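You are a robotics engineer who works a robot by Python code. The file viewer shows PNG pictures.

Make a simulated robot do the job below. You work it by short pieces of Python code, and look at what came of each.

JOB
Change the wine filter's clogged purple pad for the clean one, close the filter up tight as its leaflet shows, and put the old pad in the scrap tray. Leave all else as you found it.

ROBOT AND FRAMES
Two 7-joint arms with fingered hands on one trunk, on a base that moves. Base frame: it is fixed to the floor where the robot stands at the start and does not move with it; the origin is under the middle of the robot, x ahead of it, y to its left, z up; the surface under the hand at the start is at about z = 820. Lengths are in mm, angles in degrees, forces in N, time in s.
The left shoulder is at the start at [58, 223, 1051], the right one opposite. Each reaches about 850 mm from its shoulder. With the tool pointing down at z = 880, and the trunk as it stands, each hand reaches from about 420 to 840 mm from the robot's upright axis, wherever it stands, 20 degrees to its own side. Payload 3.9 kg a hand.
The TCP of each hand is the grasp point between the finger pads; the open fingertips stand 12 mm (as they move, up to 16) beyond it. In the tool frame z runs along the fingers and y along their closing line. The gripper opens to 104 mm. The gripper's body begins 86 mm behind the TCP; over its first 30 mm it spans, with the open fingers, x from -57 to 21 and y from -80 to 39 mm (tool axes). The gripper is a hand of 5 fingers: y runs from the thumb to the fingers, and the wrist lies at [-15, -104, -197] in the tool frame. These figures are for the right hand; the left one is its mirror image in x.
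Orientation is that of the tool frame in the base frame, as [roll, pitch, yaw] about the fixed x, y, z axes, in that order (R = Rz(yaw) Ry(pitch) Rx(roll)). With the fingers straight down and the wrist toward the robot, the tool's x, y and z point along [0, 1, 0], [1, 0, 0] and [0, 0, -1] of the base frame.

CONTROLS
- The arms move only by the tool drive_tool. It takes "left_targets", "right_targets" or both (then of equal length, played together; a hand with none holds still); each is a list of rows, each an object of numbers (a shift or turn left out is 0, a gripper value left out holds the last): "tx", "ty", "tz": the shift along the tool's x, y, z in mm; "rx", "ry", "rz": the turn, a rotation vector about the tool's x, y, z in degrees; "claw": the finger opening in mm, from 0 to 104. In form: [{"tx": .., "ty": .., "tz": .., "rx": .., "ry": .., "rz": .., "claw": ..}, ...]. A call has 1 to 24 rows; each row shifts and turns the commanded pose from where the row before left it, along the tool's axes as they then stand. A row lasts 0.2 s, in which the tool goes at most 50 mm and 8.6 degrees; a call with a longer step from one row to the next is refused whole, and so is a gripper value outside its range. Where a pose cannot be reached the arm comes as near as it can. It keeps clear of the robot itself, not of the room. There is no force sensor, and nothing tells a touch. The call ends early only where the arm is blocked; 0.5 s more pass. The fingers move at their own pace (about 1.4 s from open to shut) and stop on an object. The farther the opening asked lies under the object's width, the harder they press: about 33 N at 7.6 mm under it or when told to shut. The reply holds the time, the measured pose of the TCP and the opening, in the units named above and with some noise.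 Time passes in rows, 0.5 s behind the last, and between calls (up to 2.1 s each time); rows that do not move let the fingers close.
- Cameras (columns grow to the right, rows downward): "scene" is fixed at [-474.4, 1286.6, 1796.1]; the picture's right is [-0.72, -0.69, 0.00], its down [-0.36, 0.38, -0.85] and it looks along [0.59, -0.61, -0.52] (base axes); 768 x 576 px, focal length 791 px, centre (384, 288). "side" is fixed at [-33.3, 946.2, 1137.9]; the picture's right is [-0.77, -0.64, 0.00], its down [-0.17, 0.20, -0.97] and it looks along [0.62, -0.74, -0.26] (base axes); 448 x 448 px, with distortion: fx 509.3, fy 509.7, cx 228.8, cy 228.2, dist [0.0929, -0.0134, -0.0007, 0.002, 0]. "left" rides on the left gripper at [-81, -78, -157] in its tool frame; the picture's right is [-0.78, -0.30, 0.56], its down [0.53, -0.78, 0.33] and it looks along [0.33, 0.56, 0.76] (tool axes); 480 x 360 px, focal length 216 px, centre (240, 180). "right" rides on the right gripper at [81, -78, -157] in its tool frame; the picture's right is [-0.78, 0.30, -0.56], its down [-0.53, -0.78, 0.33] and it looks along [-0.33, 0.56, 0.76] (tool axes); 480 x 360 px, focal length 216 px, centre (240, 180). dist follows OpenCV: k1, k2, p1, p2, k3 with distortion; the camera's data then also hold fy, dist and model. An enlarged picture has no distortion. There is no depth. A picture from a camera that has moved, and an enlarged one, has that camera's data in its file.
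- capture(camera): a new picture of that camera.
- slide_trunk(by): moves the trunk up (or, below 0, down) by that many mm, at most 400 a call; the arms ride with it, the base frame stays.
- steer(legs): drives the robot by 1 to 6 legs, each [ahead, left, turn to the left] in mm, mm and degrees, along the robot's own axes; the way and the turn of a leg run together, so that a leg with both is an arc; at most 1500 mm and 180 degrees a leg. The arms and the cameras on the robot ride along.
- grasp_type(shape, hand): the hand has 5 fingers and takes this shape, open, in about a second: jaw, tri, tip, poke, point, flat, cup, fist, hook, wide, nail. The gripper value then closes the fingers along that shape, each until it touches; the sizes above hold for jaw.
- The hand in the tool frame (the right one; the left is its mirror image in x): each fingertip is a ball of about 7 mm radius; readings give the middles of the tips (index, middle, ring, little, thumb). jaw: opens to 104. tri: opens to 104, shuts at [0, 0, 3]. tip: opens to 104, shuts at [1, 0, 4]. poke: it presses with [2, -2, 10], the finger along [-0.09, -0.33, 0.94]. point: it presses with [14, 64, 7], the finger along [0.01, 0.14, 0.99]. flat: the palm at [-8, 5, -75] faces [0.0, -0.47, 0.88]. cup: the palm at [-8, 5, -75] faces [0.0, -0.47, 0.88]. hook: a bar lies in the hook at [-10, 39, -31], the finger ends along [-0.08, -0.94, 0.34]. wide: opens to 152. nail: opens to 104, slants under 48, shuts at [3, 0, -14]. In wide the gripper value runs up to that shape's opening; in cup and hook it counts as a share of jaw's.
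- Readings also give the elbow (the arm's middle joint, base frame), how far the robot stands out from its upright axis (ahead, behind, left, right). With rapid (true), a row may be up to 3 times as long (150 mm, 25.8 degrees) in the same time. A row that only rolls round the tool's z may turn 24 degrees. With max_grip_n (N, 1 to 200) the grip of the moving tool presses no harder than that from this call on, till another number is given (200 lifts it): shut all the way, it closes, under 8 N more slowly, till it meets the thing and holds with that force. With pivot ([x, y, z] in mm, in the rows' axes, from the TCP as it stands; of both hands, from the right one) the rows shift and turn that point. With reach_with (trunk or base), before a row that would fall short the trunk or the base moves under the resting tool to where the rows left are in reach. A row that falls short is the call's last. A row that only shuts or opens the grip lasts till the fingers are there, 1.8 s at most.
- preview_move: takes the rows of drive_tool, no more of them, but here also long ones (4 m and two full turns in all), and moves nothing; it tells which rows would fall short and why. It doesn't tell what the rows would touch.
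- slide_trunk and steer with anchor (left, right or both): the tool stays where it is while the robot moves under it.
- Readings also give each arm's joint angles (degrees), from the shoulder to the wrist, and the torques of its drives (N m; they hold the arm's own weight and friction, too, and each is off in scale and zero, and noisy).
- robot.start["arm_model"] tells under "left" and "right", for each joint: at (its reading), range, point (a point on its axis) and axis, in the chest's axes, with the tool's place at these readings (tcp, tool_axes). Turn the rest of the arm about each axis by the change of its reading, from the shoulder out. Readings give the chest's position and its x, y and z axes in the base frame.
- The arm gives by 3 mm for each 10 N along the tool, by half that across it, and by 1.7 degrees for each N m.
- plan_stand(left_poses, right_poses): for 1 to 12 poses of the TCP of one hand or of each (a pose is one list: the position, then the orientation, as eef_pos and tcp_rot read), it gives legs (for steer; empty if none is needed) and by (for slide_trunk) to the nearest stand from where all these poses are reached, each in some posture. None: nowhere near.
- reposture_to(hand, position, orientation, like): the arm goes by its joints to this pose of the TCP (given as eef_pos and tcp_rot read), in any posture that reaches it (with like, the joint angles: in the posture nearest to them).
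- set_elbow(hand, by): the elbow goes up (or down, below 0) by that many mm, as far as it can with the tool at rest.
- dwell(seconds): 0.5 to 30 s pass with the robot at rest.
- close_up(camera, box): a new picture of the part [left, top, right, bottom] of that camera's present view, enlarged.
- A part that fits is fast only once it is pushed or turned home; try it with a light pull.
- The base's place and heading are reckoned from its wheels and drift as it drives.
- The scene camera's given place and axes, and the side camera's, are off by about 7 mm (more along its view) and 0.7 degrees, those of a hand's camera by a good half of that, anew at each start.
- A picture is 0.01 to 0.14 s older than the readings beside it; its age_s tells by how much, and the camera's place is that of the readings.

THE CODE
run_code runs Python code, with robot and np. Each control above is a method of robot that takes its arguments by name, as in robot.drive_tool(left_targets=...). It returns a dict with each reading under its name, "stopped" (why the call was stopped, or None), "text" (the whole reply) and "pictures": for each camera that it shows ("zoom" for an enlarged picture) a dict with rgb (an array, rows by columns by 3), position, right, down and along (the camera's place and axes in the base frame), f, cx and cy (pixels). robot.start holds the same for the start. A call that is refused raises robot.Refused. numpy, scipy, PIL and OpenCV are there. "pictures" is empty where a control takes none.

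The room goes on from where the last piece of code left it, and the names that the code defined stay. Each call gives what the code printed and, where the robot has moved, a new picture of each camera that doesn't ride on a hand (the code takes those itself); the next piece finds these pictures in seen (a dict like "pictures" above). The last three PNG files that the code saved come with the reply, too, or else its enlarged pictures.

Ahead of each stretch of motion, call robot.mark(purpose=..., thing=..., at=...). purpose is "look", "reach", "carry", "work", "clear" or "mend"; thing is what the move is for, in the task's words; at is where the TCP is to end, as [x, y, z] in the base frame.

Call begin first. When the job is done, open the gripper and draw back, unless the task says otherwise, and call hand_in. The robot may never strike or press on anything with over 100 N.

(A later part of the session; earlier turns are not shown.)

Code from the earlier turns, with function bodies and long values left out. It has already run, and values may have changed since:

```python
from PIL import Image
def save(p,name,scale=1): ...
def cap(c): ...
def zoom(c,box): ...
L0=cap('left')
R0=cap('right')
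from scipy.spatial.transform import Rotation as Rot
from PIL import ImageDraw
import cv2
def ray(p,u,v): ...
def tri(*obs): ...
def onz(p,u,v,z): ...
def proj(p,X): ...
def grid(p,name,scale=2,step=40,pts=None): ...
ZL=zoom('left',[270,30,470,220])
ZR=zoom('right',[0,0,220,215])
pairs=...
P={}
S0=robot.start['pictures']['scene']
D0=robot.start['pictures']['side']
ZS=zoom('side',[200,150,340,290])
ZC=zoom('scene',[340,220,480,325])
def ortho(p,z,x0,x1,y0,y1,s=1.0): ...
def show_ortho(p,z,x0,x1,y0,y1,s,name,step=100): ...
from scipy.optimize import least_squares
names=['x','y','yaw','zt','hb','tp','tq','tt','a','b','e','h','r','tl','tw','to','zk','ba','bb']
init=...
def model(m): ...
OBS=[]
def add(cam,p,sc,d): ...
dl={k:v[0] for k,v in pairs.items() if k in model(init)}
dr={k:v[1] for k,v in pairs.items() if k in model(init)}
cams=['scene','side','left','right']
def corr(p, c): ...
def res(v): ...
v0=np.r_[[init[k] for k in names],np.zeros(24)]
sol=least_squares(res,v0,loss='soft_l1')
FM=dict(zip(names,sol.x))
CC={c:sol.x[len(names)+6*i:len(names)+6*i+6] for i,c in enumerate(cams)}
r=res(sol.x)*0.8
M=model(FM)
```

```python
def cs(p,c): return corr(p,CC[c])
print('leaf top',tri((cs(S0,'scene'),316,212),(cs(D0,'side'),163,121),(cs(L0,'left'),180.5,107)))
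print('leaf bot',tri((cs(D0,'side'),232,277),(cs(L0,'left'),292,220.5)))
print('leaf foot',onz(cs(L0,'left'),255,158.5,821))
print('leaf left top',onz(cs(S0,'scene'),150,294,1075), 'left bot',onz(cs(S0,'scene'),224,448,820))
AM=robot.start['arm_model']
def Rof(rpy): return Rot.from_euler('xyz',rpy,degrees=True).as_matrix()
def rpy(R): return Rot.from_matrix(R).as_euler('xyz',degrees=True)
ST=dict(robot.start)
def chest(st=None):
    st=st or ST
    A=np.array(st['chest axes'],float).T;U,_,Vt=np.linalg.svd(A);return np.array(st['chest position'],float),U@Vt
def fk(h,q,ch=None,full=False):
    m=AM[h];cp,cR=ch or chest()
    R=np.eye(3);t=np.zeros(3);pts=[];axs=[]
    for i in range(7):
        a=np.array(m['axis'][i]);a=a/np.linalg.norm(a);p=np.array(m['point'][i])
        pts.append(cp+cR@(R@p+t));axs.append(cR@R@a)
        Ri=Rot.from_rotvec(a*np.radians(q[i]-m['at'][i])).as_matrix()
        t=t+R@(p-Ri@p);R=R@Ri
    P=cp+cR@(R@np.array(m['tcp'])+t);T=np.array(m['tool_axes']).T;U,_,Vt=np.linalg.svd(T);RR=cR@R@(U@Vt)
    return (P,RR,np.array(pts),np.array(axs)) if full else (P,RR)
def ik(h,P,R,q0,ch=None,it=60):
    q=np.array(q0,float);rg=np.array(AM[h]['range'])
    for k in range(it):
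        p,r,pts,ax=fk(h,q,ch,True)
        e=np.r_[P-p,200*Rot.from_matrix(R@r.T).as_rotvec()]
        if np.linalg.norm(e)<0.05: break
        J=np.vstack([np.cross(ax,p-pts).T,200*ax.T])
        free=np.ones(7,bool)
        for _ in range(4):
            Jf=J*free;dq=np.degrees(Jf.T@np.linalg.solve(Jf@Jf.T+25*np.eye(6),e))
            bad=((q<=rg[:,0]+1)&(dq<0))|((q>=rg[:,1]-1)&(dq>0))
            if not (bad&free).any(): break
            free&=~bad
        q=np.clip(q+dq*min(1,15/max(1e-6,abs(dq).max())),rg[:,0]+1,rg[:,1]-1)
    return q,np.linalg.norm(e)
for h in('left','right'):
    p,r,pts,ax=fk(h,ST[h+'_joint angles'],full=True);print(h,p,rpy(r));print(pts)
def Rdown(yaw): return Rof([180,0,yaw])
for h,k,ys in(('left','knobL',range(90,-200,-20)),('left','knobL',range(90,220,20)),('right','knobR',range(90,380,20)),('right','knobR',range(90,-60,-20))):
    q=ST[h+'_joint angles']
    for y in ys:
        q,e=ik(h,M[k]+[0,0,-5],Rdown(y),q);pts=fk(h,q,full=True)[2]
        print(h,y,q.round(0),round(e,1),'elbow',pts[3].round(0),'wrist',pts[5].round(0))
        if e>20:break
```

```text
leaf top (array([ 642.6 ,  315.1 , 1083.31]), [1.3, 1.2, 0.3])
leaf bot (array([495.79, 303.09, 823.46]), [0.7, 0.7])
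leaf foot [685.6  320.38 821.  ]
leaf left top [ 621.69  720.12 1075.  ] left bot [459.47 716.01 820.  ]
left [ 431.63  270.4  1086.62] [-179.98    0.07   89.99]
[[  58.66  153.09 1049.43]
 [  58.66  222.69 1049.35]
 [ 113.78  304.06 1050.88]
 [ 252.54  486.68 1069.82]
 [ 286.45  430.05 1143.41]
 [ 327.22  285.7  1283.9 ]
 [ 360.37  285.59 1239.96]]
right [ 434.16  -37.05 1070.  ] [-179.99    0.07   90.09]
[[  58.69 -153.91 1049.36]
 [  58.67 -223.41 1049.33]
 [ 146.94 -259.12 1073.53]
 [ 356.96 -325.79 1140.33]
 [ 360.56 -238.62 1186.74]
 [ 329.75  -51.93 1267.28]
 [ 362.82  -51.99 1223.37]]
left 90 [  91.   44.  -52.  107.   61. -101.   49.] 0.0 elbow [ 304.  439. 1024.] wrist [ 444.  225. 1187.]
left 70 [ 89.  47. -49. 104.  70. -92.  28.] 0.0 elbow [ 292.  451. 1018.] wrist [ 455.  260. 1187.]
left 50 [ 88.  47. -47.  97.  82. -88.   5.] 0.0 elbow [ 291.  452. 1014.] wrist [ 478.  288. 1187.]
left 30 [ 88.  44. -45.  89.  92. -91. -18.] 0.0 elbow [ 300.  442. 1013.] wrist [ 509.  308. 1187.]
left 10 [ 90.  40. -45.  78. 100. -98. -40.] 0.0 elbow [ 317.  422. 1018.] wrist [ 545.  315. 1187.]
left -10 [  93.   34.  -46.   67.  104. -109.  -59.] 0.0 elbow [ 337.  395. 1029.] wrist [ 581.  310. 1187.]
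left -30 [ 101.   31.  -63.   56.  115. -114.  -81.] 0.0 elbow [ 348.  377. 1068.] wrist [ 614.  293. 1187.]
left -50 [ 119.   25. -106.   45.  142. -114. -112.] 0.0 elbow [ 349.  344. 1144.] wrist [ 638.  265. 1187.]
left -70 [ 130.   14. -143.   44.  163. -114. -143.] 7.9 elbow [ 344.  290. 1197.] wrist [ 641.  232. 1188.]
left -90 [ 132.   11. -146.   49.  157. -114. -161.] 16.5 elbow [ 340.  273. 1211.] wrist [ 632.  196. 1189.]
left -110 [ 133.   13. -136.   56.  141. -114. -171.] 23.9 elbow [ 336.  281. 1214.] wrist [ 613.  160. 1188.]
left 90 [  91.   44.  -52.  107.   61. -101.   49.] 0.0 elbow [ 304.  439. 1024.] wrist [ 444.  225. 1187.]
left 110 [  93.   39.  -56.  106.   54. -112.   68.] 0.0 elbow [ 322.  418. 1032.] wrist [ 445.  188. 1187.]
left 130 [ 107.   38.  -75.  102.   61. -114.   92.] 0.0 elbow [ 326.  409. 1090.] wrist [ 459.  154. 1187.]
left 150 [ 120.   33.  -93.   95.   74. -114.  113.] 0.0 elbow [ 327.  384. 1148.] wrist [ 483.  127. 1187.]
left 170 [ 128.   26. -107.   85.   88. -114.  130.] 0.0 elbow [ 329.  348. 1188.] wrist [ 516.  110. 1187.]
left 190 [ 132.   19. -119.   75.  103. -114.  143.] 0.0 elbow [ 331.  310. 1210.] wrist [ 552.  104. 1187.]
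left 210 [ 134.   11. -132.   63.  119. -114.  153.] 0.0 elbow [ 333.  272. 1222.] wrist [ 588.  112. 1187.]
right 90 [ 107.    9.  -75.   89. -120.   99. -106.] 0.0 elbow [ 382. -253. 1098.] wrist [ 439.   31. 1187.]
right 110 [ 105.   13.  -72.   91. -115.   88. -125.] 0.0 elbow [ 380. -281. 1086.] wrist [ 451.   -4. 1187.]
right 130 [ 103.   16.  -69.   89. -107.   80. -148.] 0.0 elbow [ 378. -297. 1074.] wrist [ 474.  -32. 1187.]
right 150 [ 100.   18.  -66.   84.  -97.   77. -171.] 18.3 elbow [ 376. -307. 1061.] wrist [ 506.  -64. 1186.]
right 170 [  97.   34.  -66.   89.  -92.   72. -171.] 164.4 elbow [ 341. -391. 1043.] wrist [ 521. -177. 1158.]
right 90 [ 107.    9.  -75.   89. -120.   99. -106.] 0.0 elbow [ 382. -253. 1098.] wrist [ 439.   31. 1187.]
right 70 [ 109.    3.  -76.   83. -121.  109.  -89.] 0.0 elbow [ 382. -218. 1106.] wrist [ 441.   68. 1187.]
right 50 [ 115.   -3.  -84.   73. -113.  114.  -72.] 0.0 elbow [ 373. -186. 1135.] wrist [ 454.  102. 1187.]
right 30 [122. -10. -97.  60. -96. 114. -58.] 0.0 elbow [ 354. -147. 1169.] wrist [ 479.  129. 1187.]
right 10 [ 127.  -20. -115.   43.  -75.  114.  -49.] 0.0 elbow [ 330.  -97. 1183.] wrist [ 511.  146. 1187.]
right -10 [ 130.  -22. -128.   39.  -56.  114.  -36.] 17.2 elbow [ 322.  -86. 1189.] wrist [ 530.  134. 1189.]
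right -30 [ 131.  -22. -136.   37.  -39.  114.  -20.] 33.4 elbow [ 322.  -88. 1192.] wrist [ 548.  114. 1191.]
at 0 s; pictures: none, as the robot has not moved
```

```python
kz=zoom('left',[260,110,340,170]);kz2=zoom('right',[140,100,220,160])
a=ortho(cs(kz,'left'),994.5,548.5-35,548.5+35,209.8-35,209.8+35,7)
b=ortho(cs(kz2,'right'),994.5,543.9-35,543.9+35,46.2-35,46.2+35,7)
Image.fromarray(np.hstack([a,b])).save('a.png')
ph=zoom('scene',[430,175,490,235]);save(ph,'b.png')
lf=zoom('scene',[165,285,225,345]);save(lf,'c.png')
```

```text
at 0 s; pictures: a.png, b.png, c.png
```

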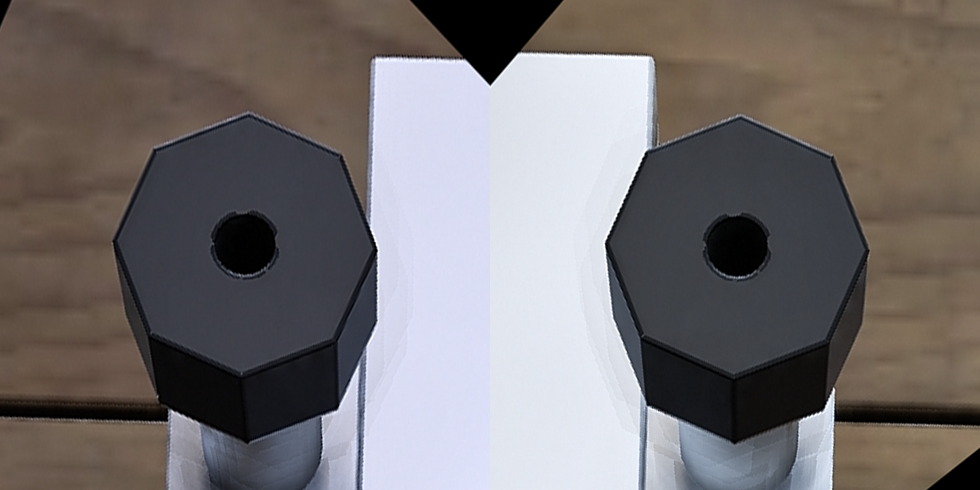

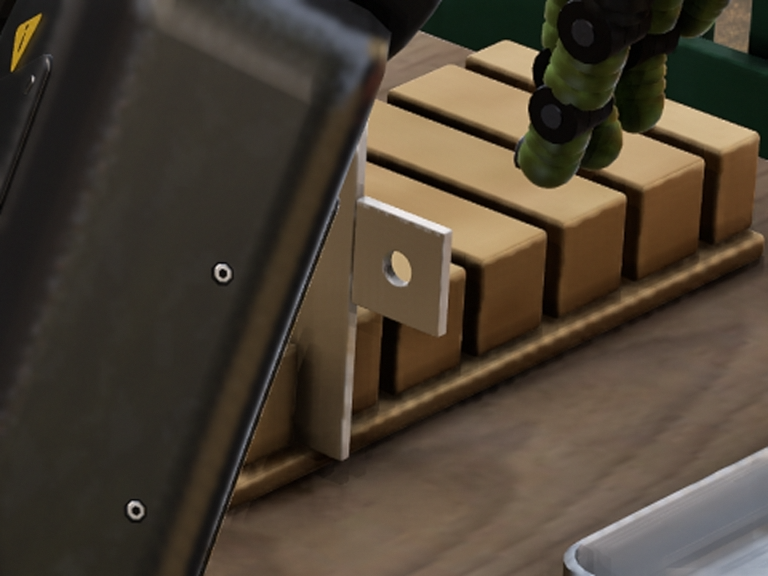

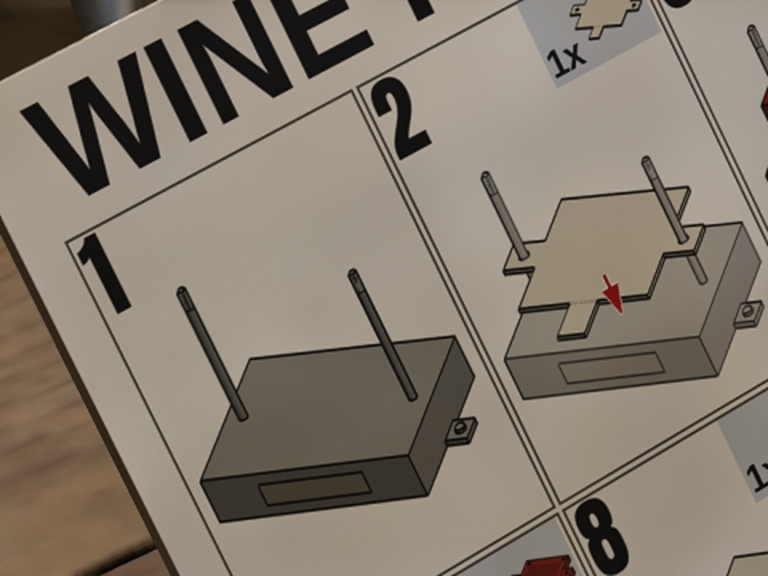

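```python
from scipy.spatial.transform import Slerp
CMD={h:[np.array(ST[h+'_eef_pos'],float),Rof(ST[h+'_tcp_rot']),104.0] for h in('left','right')}
LOG=[]
def upd(r):
    global ST
    for k,v in r.items():
        if k not in('pictures','text'): ST[k]=v
    if r.get('stopped'): print('STOPPED',r['stopped'])
    return r
def meas(h): return np.array(ST[h+'_eef_pos'],float),Rof(ST[h+'_tcp_rot'])
def show(h):
    p,R=meas(h);c=CMD[h]
    print(h,'t',ST['t'],'pos',p,'rpy',ST[h+'_tcp_rot'],'err',p-c[0],np.degrees(Rot.from_matrix(R@c[1].T).as_rotvec()),'w',ST[h+'_grip_width'],'q',ST[h+'_joint angles'])
def seg(a,b,mm=45,deg=8.4,n=None):
    d=np.linalg.norm(b[0]-a[0]);rv=Rot.from_matrix(a[1].T@b[1]).as_rotvec()
    if n is None: n=max(1,int(np.ceil(max(d/mm,np.degrees(np.linalg.norm(rv))/deg)-1e-9)))
    return [[a[0]+(b[0]-a[0])*t,a[1]@Rot.from_rotvec(rv*t).as_matrix(),a[2]+(b[2]-a[2])*t] for t in np.arange(1,n+1)/n]
def W(h,P=None,R=None,c=None,base=None):
    b=base or CMD[h]
    return [np.array(b[0] if P is None else P,float),b[1] if R is None else R,float(b[2] if c is None else c)]
def curve(a,ctrl,b,mm=45,deg=8.4,n=None,rot=(0,1),grip=(0,1)):
    # Bezier path from pose a through control points to pose b, equal arc steps
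    from math import comb
    pts=np.array([a[0]]+[np.array(c,float) for c in ctrl]+[b[0]]);k=len(pts)-1;t=np.linspace(0,1,400)[:,None]
    B=sum(comb(k,i)*t**i*(1-t)**(k-i)*pts[i] for i in range(k+1));s=np.r_[0,np.cumsum(np.linalg.norm(np.diff(B,axis=0),axis=1))]
    rv=Rot.from_matrix(a[1].T@b[1]).as_rotvec()
    if n is None: n=max(1,int(np.ceil(max(s[-1]/mm,np.degrees(np.linalg.norm(rv))/deg/(rot[1]-rot[0])))))
    out=[]
    for f in np.arange(1,n+1)/n:
        P=np.array([np.interp(f*s[-1],s,B[:,j]) for j in range(3)]);fr=np.clip((f-rot[0])/(rot[1]-rot[0]),0,1);fg=np.clip((f-grip[0])/(grip[1]-grip[0]),0,1)
        out.append([P,a[1]@Rot.from_rotvec(rv*fr).as_matrix(),a[2]+(b[2]-a[2])*fg])
    return out
def torows(h,poses,start=None):
    a=start or CMD[h];rows=[]
    for b in poses:
        t=a[1].T@(b[0]-a[0]);r=np.degrees(Rot.from_matrix(a[1].T@b[1]).as_rotvec())
        row={k:round(float(v),4) for k,v in zip(('tx','ty','tz','rx','ry','rz'),np.r_[t,r]) if abs(v)>5e-5}
        if abs(b[2]-a[2])>1e-6: row['claw']=round(float(b[2]),2)
        if not row: row={'tx':0}
        rows.append(row);a=b
    return rows
def go(left=None,right=None,**kw):
    PP={h:list(p) for h,p in(('left',left),('right',right)) if p}
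    n=max(len(p) for p in PP.values())
    for h in PP: PP[h]+= [PP[h][-1]]*(n-len(PP[h]))
    for i in range(0,n,24):
        args={h+'_targets':torows(h,PP[h][i:i+24]) for h in PP}
        r=upd(robot.drive_tool(**args,**kw))
        for h in PP: CMD[h]=list(PP[h][i:i+24][-1])
        LOG.append(r['text'])
        if r.get('stopped'): print(r['text']);break
    for h in PP: show(h)
    return r
def pre(left=None,right=None):
    args={h+'_targets':torows(h,p[:24]) for h,p in(('left',left),('right',right)) if p}
    print(robot.preview_move(**args)['text'])
KL=M['knobL'].copy();KR=M['knobR'].copy()
robot.mark(purpose='reach',thing='left knob',at=[KL[0],KL[1],985])
r=upd(robot.grasp_type(shape='tri',hand='left'));print(r['text'])
tgt=W('left',[KL[0],KL[1],1025],Rdown(-24),60)
path=curve(CMD['left'],[[KL[0],KL[1],1080]],tgt)
pre(left=path)
```

```text
t: 0.9
left_eef_pos: [432.4, 271.3, 1086.0]
left_tcp_rot: [-179.9, 0.1, 90.0]
left_grip_width: 102.0
left_shape: tri
left_fingertips: [[-8.6, 58.6, 3.3], [8.6, 58.9, 4.4], [25.1, -6.1, -52.8], [37.0, -9.2, -56.2], [-0.4, -59.9, 2.0]]
left_joint angles: [101.1, 56.0, -40.2, 117.5, 80.8, -115.3, 51.1]
left_joint torques: [11.35, 0.41, 5.5, -0.69, -0.5, 0.38, 0.13]
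left_elbow: [250.5, 489.1, 1074.0]
right_eef_pos: [434.9, -35.2, 1069.4]
right_tcp_rot: [-179.9, 0.1, 90.0]
right_grip_width: 104.0
right_shape: jaw
right_fingertips: [[6.2, 57.7, 2.7], [-11.0, 58.9, 4.5], [-27.6, 58.9, 0.6], [-42.6, 56.8, -18.9], [-0.2, -59.0, 2.5]]
right_joint angles: [114.9, 21.3, -63.3, 111.5, -103.3, 113.8, -97.4]
right_joint torques: [12.96, -0.38, 7.88, 0.66, -0.53, -0.15, 0.12]
right_elbow: [354.5, -321.3, 1142.6]
trunk travel left (down, up): [-175.0, 216.0]
robot x, y, heading: [-0.5, 1.9, -0.1]
stands out: [512.0, 424.0, 568.0, 394.0]
chest position: [21.0, 0.8, 1055.4]
chest axes: [[0.9857, -0.0002, -0.1682], [0.0, 1.0, -0.0011], [0.1682, 0.0011, 0.9857]]
every row is in reach
left fingertips at the last pose, as now bent (base frame): [[516.0, 161.0, 1024.0], [532.0, 152.0, 1023.0], [573.0, 206.0, 1079.0], [585.0, 203.0, 1083.0], [571.0, 264.0, 1025.0]]
at 1 s; pictures: scene, side
```

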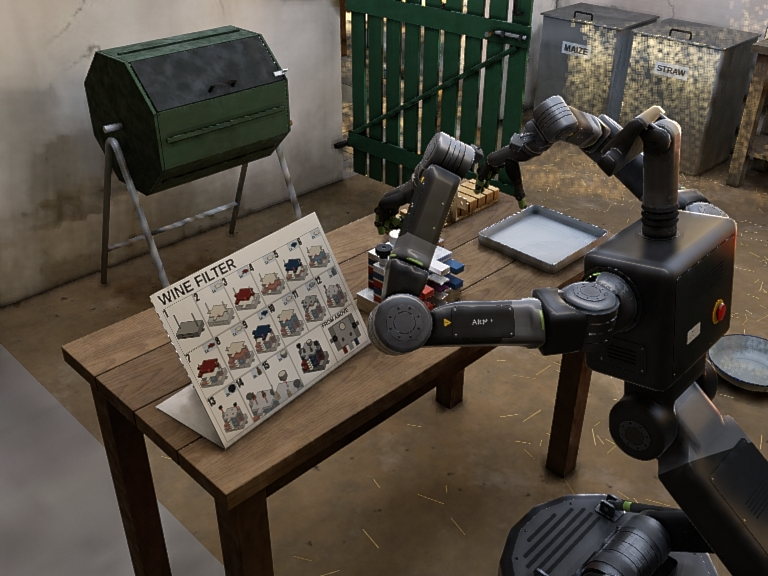

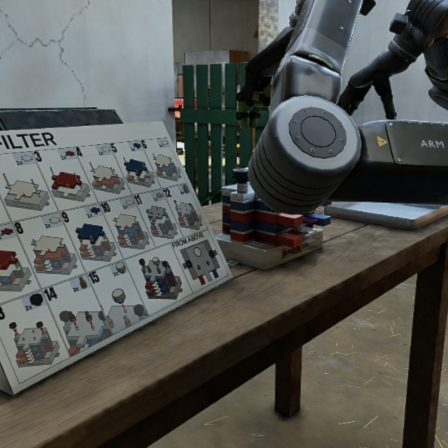

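```python
go(left=path)
print(ST['left_fingertips'],ST['left_elbow'],ST['chest position'])
def tips(h):
    p,R=meas(h);return [p+R@np.array(t) for t in ST[h+'_fingertips']]
L1=cap('left');R1=cap('right')
grid(L1,'a.png',2,pts=list(M.values())+tips('left'));grid(cs(R1,'right'),'b.png',2,pts=[KL]+tips('left'))
```

```text
left t 4.8 pos [ 546.6  209.2 1026.6] rpy [179.9, 0.1, -23.7] err [-1.89 -0.57  1.6 ] [-0.05  0.13  0.3 ] w 60.7 q [107.1, 32.6, -65.9, 56.3, 119.4, -111.7, -74.1]
[[-7.8, 36.8, 3.9], [8.0, 37.4, 4.4], [25.1, -6.4, -55.4], [36.7, -8.0, -62.1], [-0.2, -38.3, 2.7]] [343.1, 387.4, 1092.9] [21.1, 1.4, 1055.1]
at 5 s; pictures: scene, side, a.png, b.png
```

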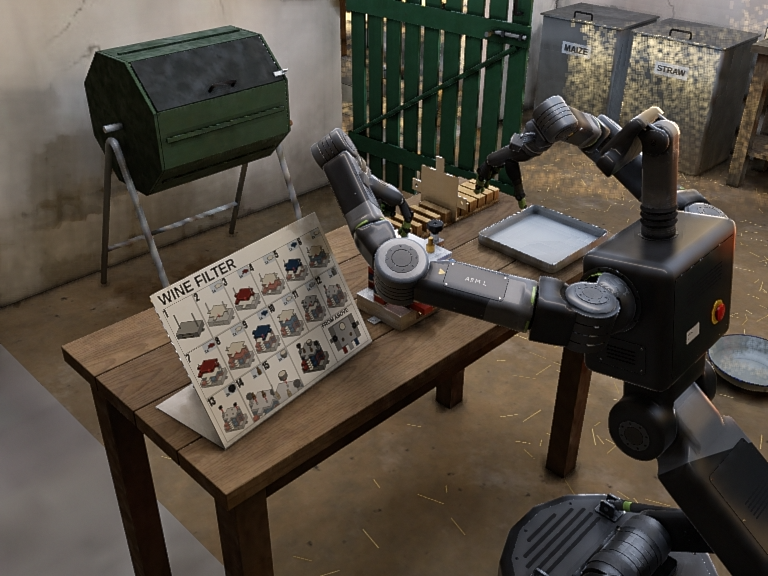

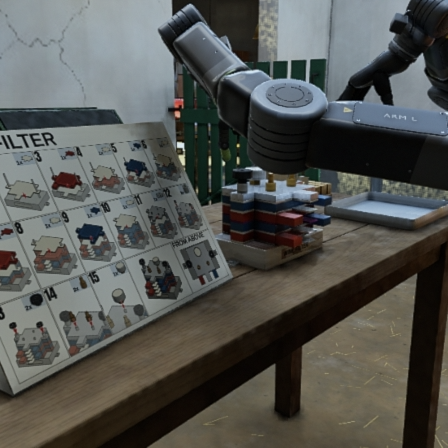

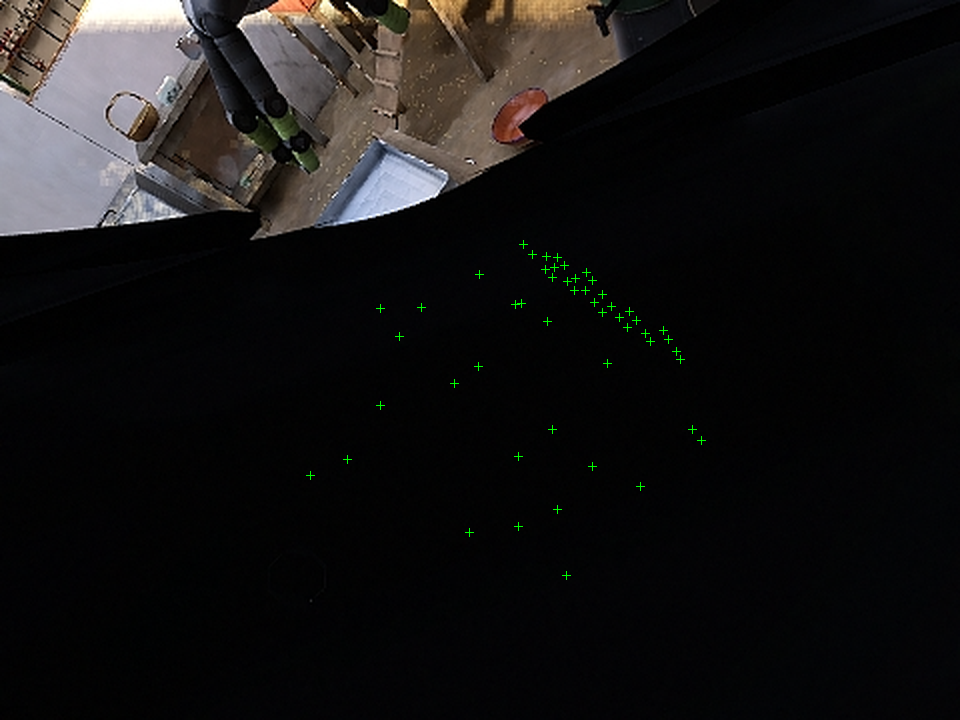

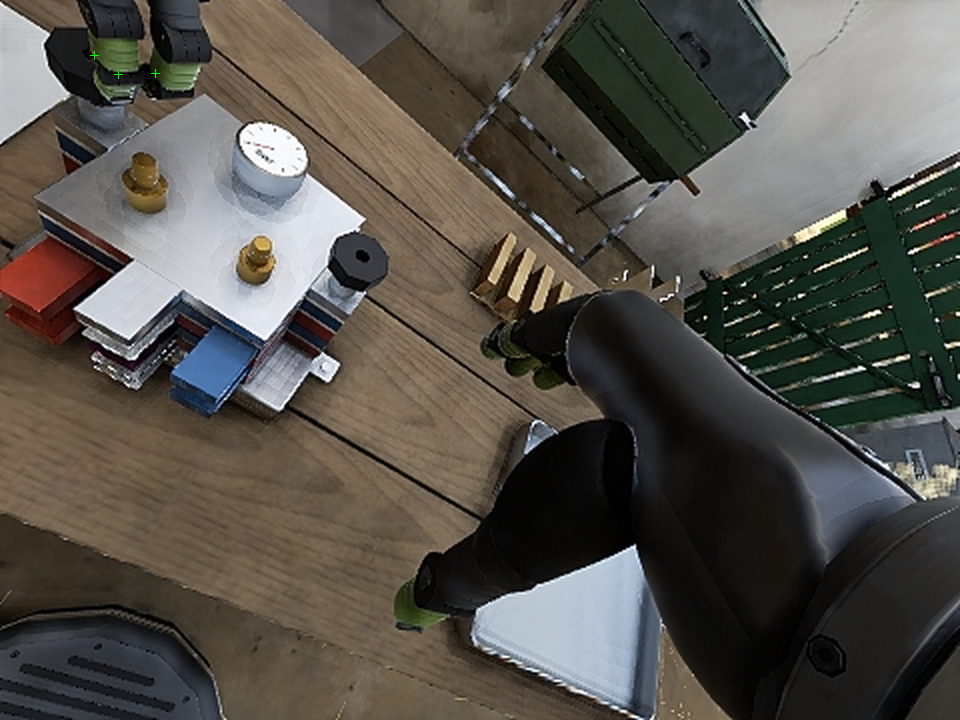

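```python
def circ(p,name,scale=2,balls=(),pts=(),rad=7):
    im=Image.fromarray(np.asarray(p['rgb']).astype(np.uint8))
    im=im.resize((int(im.width*scale),int(im.height*scale)),Image.LANCZOS);d=ImageDraw.Draw(im)
    for X in pts:
        u,v=proj(p,X)*scale;d.line([u-4,v,u+4,v],fill=(0,255,0));d.line([u,v-4,u,v+4],fill=(0,255,0))
    for X in balls:
        w=X-p['position'];w/=np.linalg.norm(w);a=np.cross(w,[0,0,1.]);a/=np.linalg.norm(a);b=np.cross(w,a)
        d.line([tuple(proj(p,X+rad*(np.cos(t)*a+np.sin(t)*b))*scale) for t in np.linspace(0,2*np.pi,30)],fill=(255,60,60))
    if name: im.save(name)
    return im
z=cs(zoom('side',[205,130,280,205]),'side');circ(z,'a.png',2,tips('left'),[KL,KR])
z=cs(zoom('right',[0,0,120,90]),'right');circ(z,'b.png',2,tips('left'),[KL,KR])
z=cs(zoom('scene',[360,140,520,260]),'scene');circ(z,'c.png',1.3,tips('left'),[KL,KR])
```

```text
at 5 s; pictures: a.png, b.png, c.png
```

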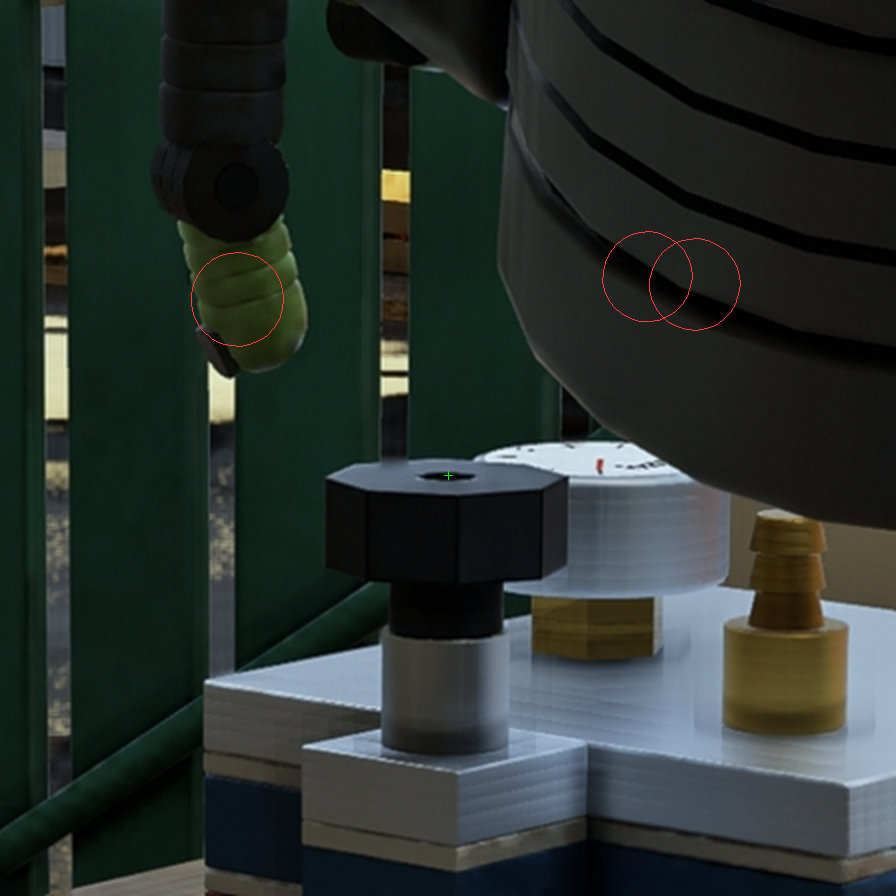

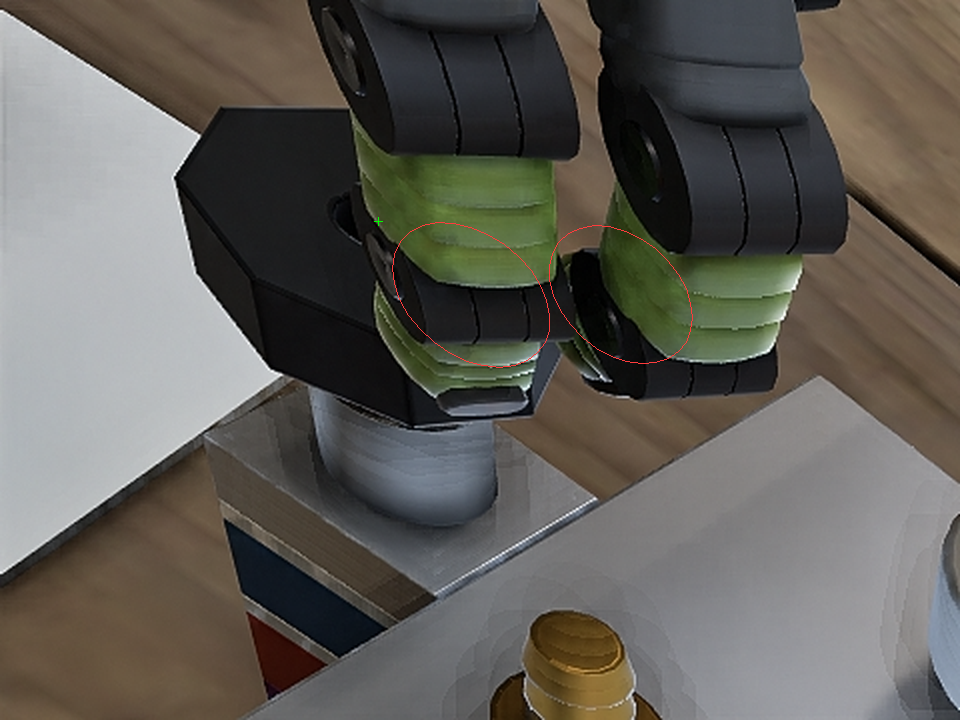

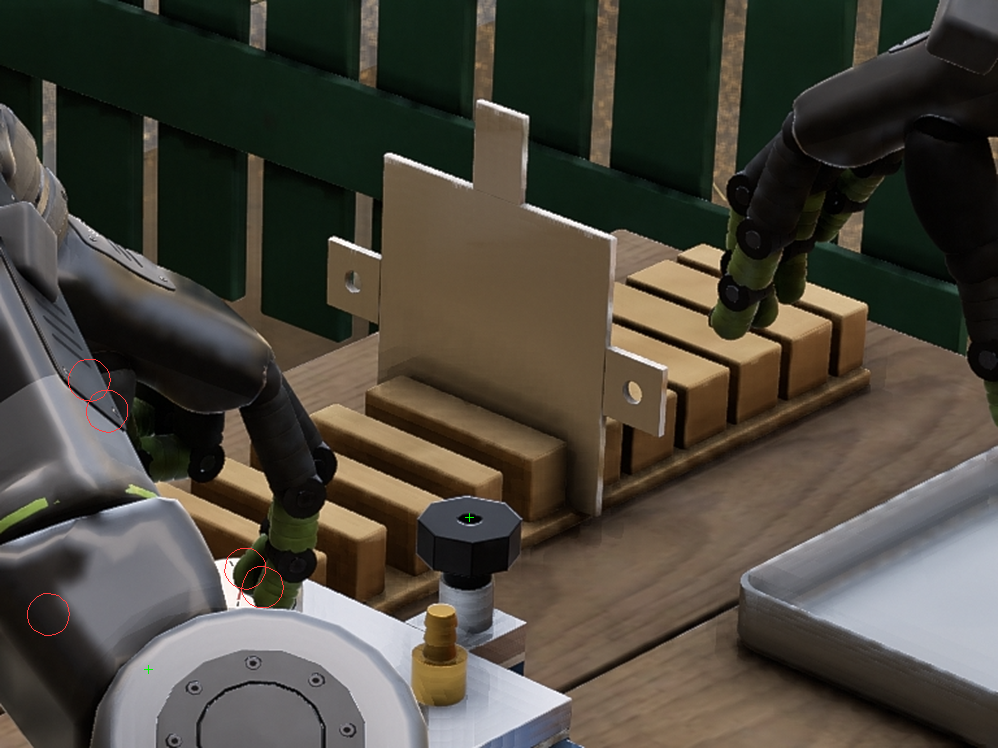

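```python
Za=zoom('side',[205,130,280,205]);Zb=zoom('scene',[465,160,545,220]);Zc=zoom('right',[180,140,300,330]);Zd=zoom('side',[325,70,425,170])
TL1=tips('left');TR1=tips('right')
circ(cs(Zb,'scene'),'a.png',1.3,TR1);circ(cs(Zc,'right'),'b.png',2,TR1);circ(cs(Zd,'side'),'c.png',2,TR1)
```

```text
at 5 s; pictures: a.png, b.png, c.png
```

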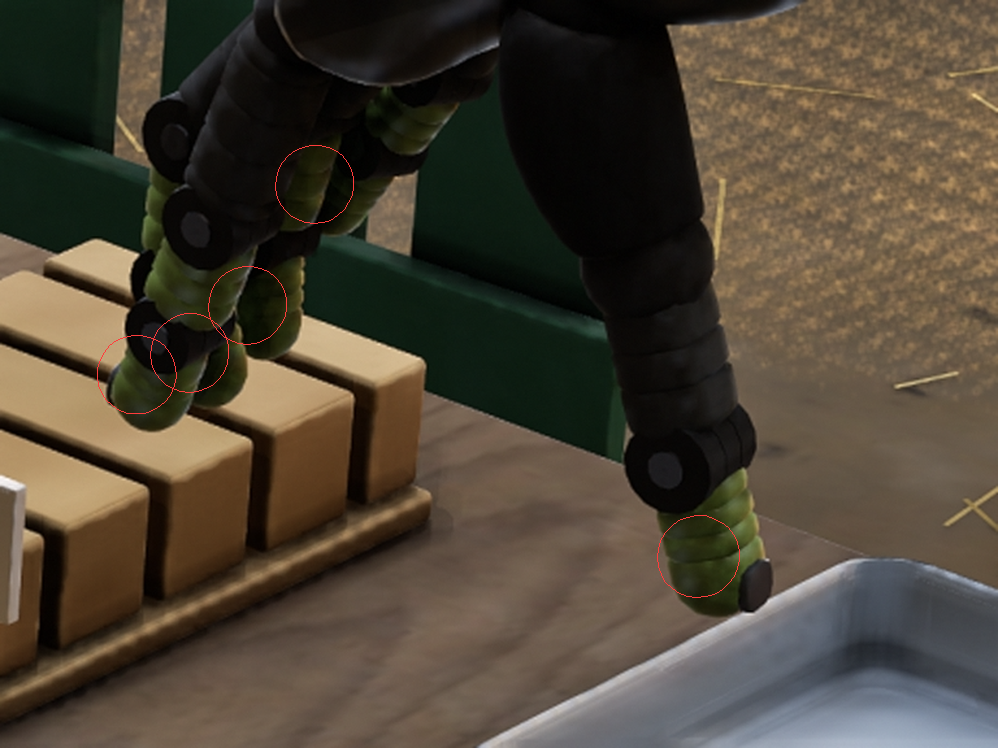

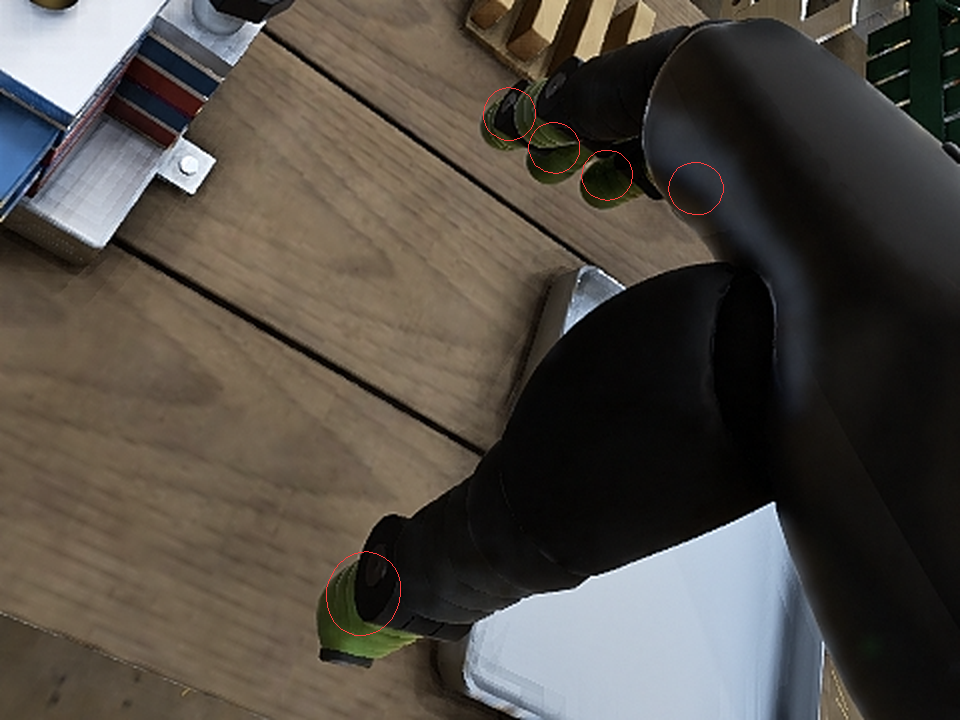

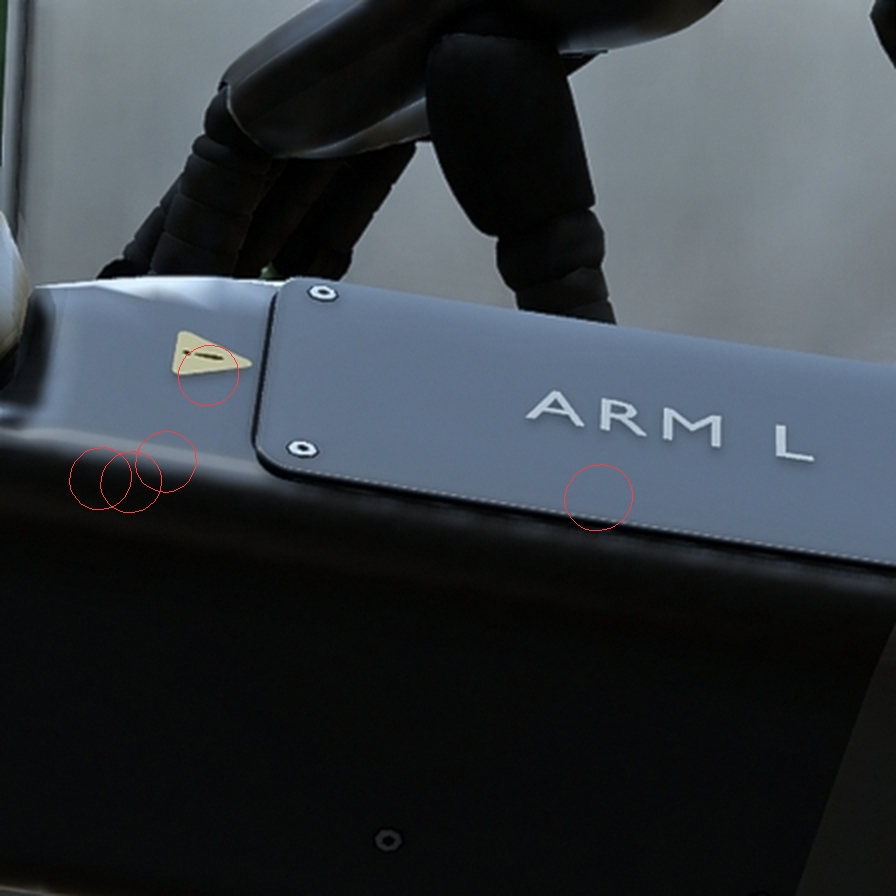

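```python
OBS=[o for o in OBS if not(o[0]=='left' and o[2]=='eRof')]
FIX=[]
def addfix(cam,p,sc,lst):
    for X,(u,v) in lst: FIX.append((cam,p,np.array(X),u/sc,v/sc))
addfix('scene',Zb,1.3,[(TR1[0],(151,391)),(TR1[1],(208,367)),(TR1[2],(264,320)),(TR1[4],(719,574))])
addfix('right',Zc,2,[(TR1[0],(505,126)),(TR1[1],(553,158)),(TR1[2],(606,183)),(TR1[4],(353,620))])
addfix('side',Za,2,[(TL1[4],(257,325))])
add('side',Za,2,dict(knobL=(446,476),farL=(205,682),eLof=(303,747),eLon=(459,772),eLin=(586,741),nearL=(848,784)))
def res(v):
    m=dict(zip(names,v));M=model(m);C={c:v[len(names)+6*i:len(names)+6*i+6] for i,c in enumerate(cams)}
    r=[]
    for cam,p,k,u,w in OBS:
        q=corr(p,C[cam]);r+=list((proj(q,M[k])-[u,w])*((M[k]-q['position'])@q['along'])/q['f']/0.6)
    for cam,p,X,u,w in FIX:
        q=corr(p,C[cam]);r+=list((proj(q,X)-[u,w])*((X-q['position'])@q['along'])/q['f']/0.8)
    for c in cams:
        s=([4,4,8],0.45) if c in('scene','side') else ([2.5,2.5,5],0.3)
        r+=list(C[c][:3]/s[0])+list(C[c][3:]/s[1])
    r.append((m['zt']-820)/6)
    return np.array(r)
def fit():
    global sol,FM,CC,M
    sol=least_squares(res,sol.x,loss='soft_l1');FM=dict(zip(names,sol.x));print({k:round(float(v),1) for k,v in FM.items()})
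    CC={c:sol.x[len(names)+6*i:len(names)+6*i+6] for i,c in enumerate(cams)};print(CC)
    r=res(sol.x)
    for i,o in enumerate(OBS+FIX):
        if np.hypot(*r[2*i:2*i+2])>2: print(o[0],o[2],r[2*i:2*i+2])
    M=model(FM);print(M['knobL'],M['knobR'],M['tabL1'])
fit()
```

```text
{'x': 549.8, 'y': 127.8, 'yaw': -1.6, 'zt': 821.3, 'hb': 38.5, 'tp': 4.3, 'tq': 15.2, 'tt': 11.7, 'a': 65.3, 'b': 65.3, 'e': 97.2, 'h': 15.5, 'r': 81.6, 'tl': 39.9, 'tw': 13.5, 'to': 49.5, 'zk': 42.3, 'ba': 69.0, 'bb': 98.7}
{'scene': array([-1.27, -2.47,  7.25,  0.29,  0.41,  0.16]), 'side': array([-1.72, -0.61,  5.87, -0.15,  0.12,  0.1 ]), 'left': array([-2.13,  3.42, -5.92, -0.06, -0.38, -0.1 ]), 'right': array([ 2.42, -2.98,  7.06,  0.45, -0.05, -0.09])}
side eLon0 [-0.3  2.5]
side r1Lb [-2.21  0.81]
left tabL1 [ 2.25 -0.49]
left r1L [1.85 1.87]
right b1R [0.97 2.38]
right eLon [-0.7   1.92]
side [ 561.81  244.35 1023.83] [-0.86 -2.11]
[552.1  209.36 996.31] [547.45  46.3  996.31] [445.05 144.31 953.96]
at 5 s; pictures: none, as the robot has not moved
```

```python
KL=np.array([552.1,209.4,997.0]);KR=np.array([547.5,46.3,997.0])
robot.mark(purpose='reach',thing='left knob',at=[552,209,993])
go(left=curve(CMD['left'],[[553,209.7,1015]],W('left',[553,209.7,992.5],c=50),mm=12))
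z=cs(zoom('side',[205,130,280,205]),'side');circ(z,'a.png',2,tips('left'),[KL,KR])
z=cs(zoom('right',[0,0,120,90]),'right');circ(z,'b.png',2,tips('left'),[KL,KR])
print(ST['left_fingertips'])
```

```text
left t 5.9 pos [551.2 211.9 994.9] rpy [179.9, 0.0, -23.5] err [-1.8  2.2  2.4] [-0.09  0.04  0.5 ] w 45.4 q [104.3, 34.1, -68.0, 58.4, 119.3, -108.4, -76.2]
[[-8.5, 29.6, 3.9], [9.6, 29.9, 3.2], [24.6, -7.2, -55.4], [35.9, -7.7, -61.8], [-0.2, -27.9, 2.3]]
at 6 s; pictures: scene, side, a.png, b.png
```

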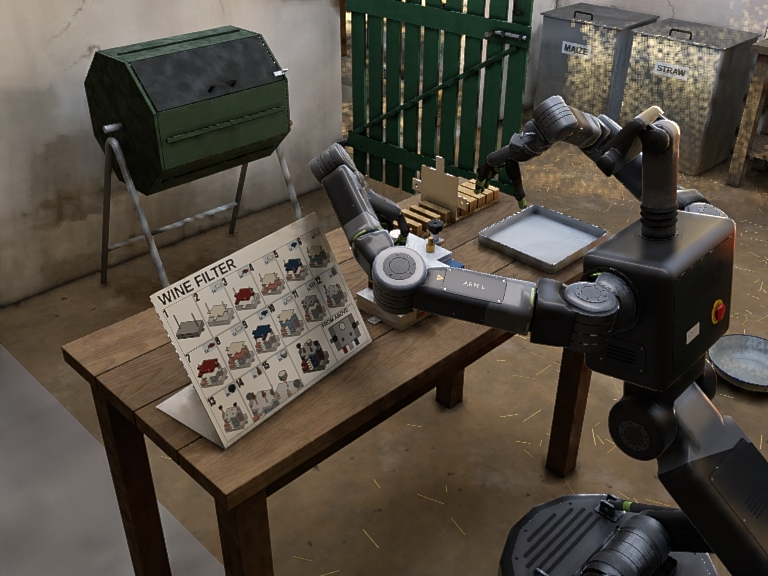

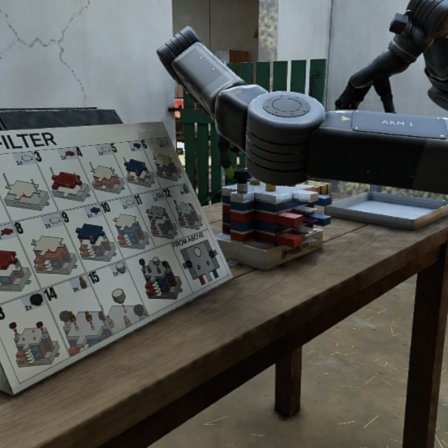

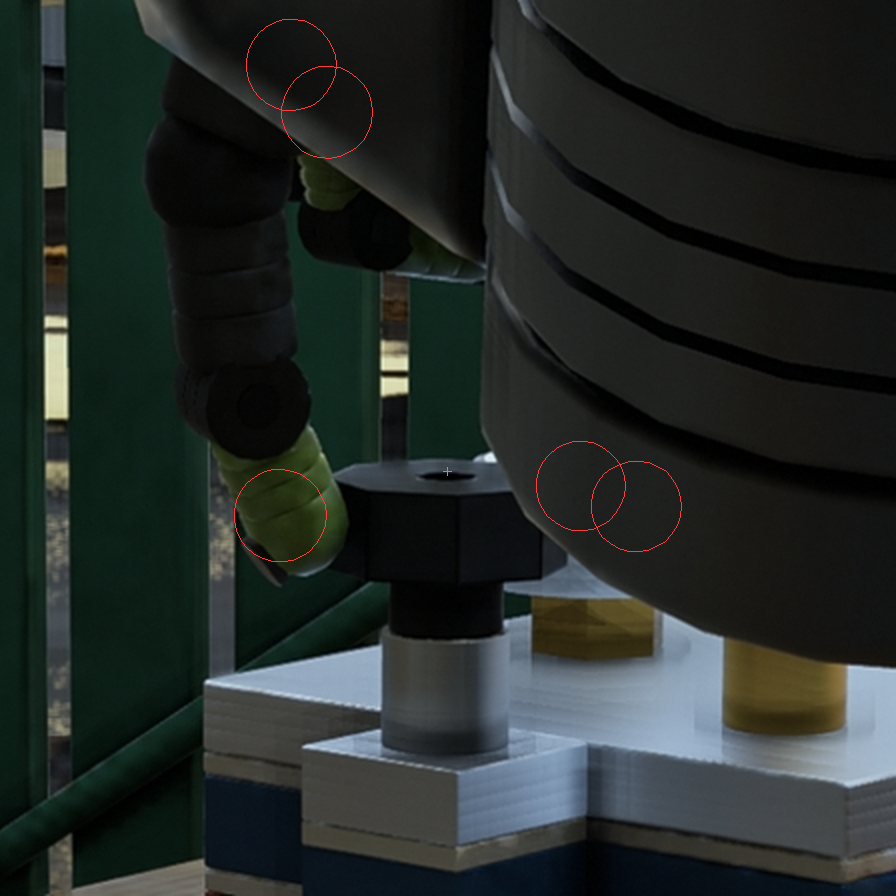

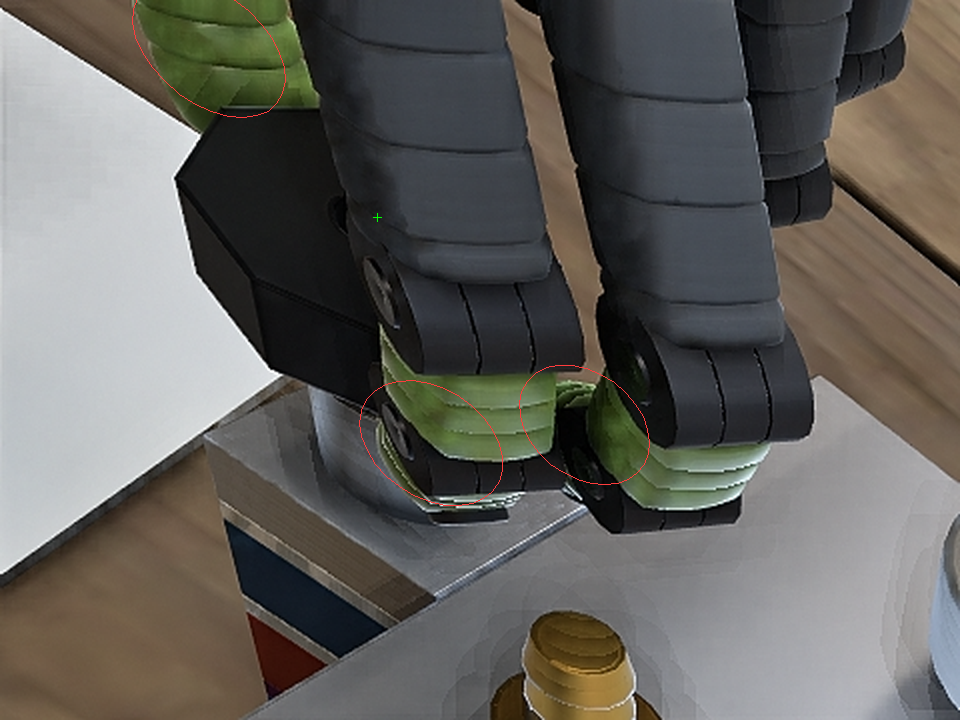

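```python
go(left=[W('left',CMD['left'][0]+[0,-1.0,-0.5],c=20)]+[W('left',CMD['left'][0]+[0,-1.0,-0.5],c=20)]*2)
print(ST['left_fingertips'],ST['left_joint torques'])
z=cs(zoom('side',[205,130,280,205]),'side');circ(z,'a.png',2,tips('left'),[KL,KR])
```

```text
left t 7.0 pos [551.7 210.1 992.6] rpy [179.9, 0.0, -23.4] err [-1.3  1.4  0.6] [-0.09  0.04  0.6 ] w 28.3 q [104.2, 33.8, -68.0, 58.1, 119.1, -108.3, -76.3]
[[-9.2, 21.6, 3.4], [8.7, 21.5, 2.4], [25.8, -7.2, -60.5], [36.6, -6.2, -65.5], [0.0, -20.6, 2.0]] [18.36, -0.79, 6.6, 2.69, 1.35, -0.17, 0.25]
at 7 s; pictures: scene, side, a.png
```

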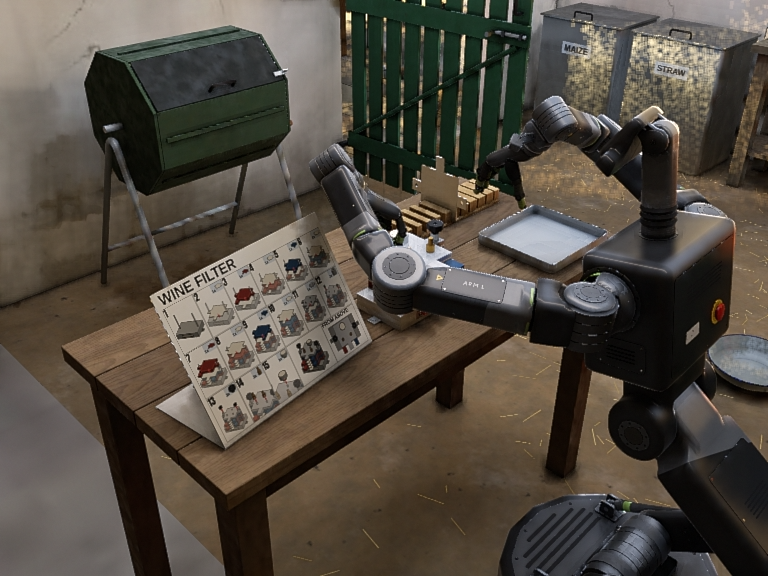

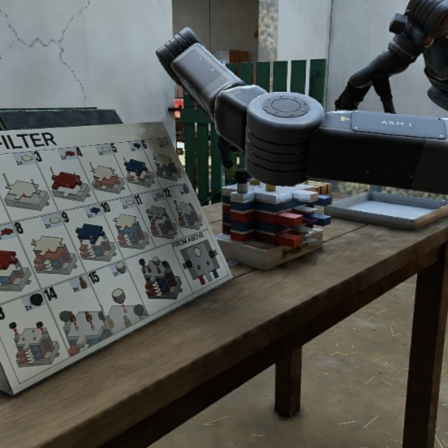

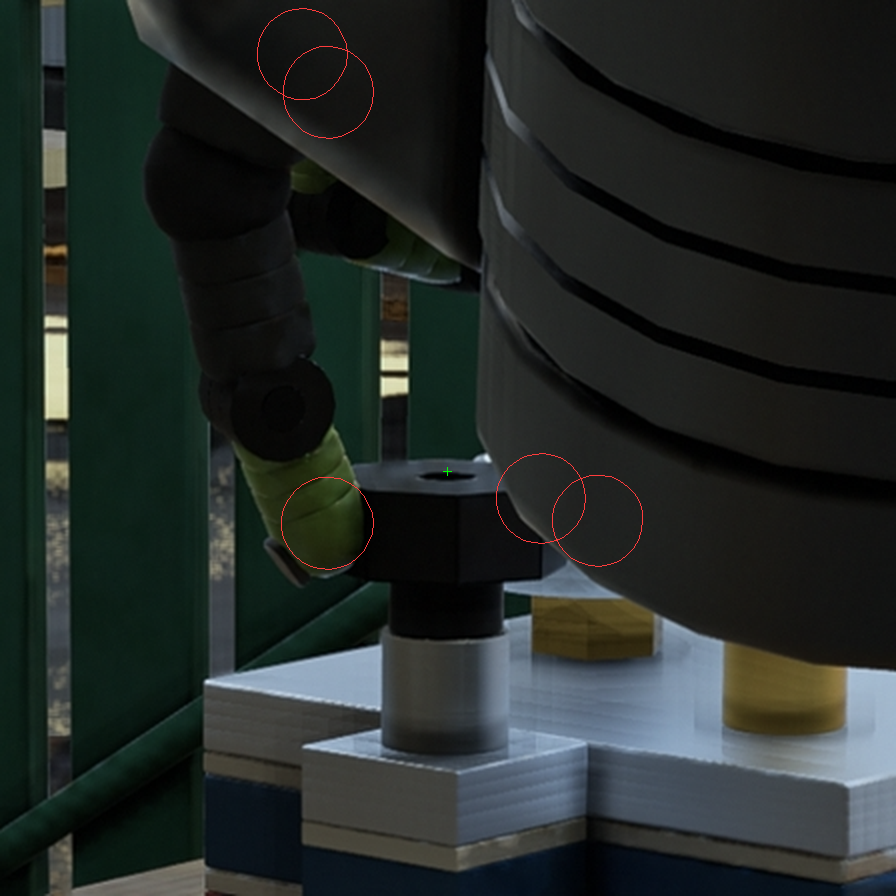

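```python
def roll(h,deg,step=20,base=None):
    a=base or CMD[h];n=int(np.ceil(abs(deg)/step))
    return [[a[0].copy(),a[1]@Rot.from_euler('z',-deg*k/n,degrees=True).as_matrix(),a[2]] for k in range(1,n+1)]
robot.mark(purpose='work',thing='left knob',at=[552,209,993])
p1=roll('left',20,10);p1+=roll('left',160,20,p1[-1])
pre(left=p1)
go(left=p1)
print(ST['left_fingertips'],ST['left_joint torques'])
z=cs(zoom('side',[205,130,280,205]),'side');circ(z,'a.png',2,tips('left'),[KL,KR])
L2=cap('left');circ(cs(L2,'left'),'b.png',2,tips('left'),list(M.values()))
z=cs(zoom('right',[0,0,120,90]),'right');circ(z,'c.png',2,tips('left'),[KL,KR])
```

```text
every row is in reach
left fingertips at the last pose, as now bent (base frame): [[569.0, 225.0, 991.0], [553.0, 233.0, 991.0], [526.0, 213.0, 1054.0], [516.0, 217.0, 1060.0], [543.0, 190.0, 992.0]]
left t 9.5 pos [551.3 207.9 994.3] rpy [-180.0, 0.3, 156.0] err [-1.7 -0.8  2.3] [-0.12 -0.27 -0.  ] w 27.5 q [123.6, 30.2, -100.3, 91.5, 79.0, -111.9, 118.9]
[[-7.6, 23.0, 3.5], [10.1, 21.2, 3.0], [25.3, -3.8, -65.1], [36.8, -6.4, -69.5], [0.0, -19.8, 2.3]] [15.54, -1.86, 7.0, -1.46, -0.76, 0.84, 0.37]
at 9 s; pictures: scene, side, a.png, b.png, c.png
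```

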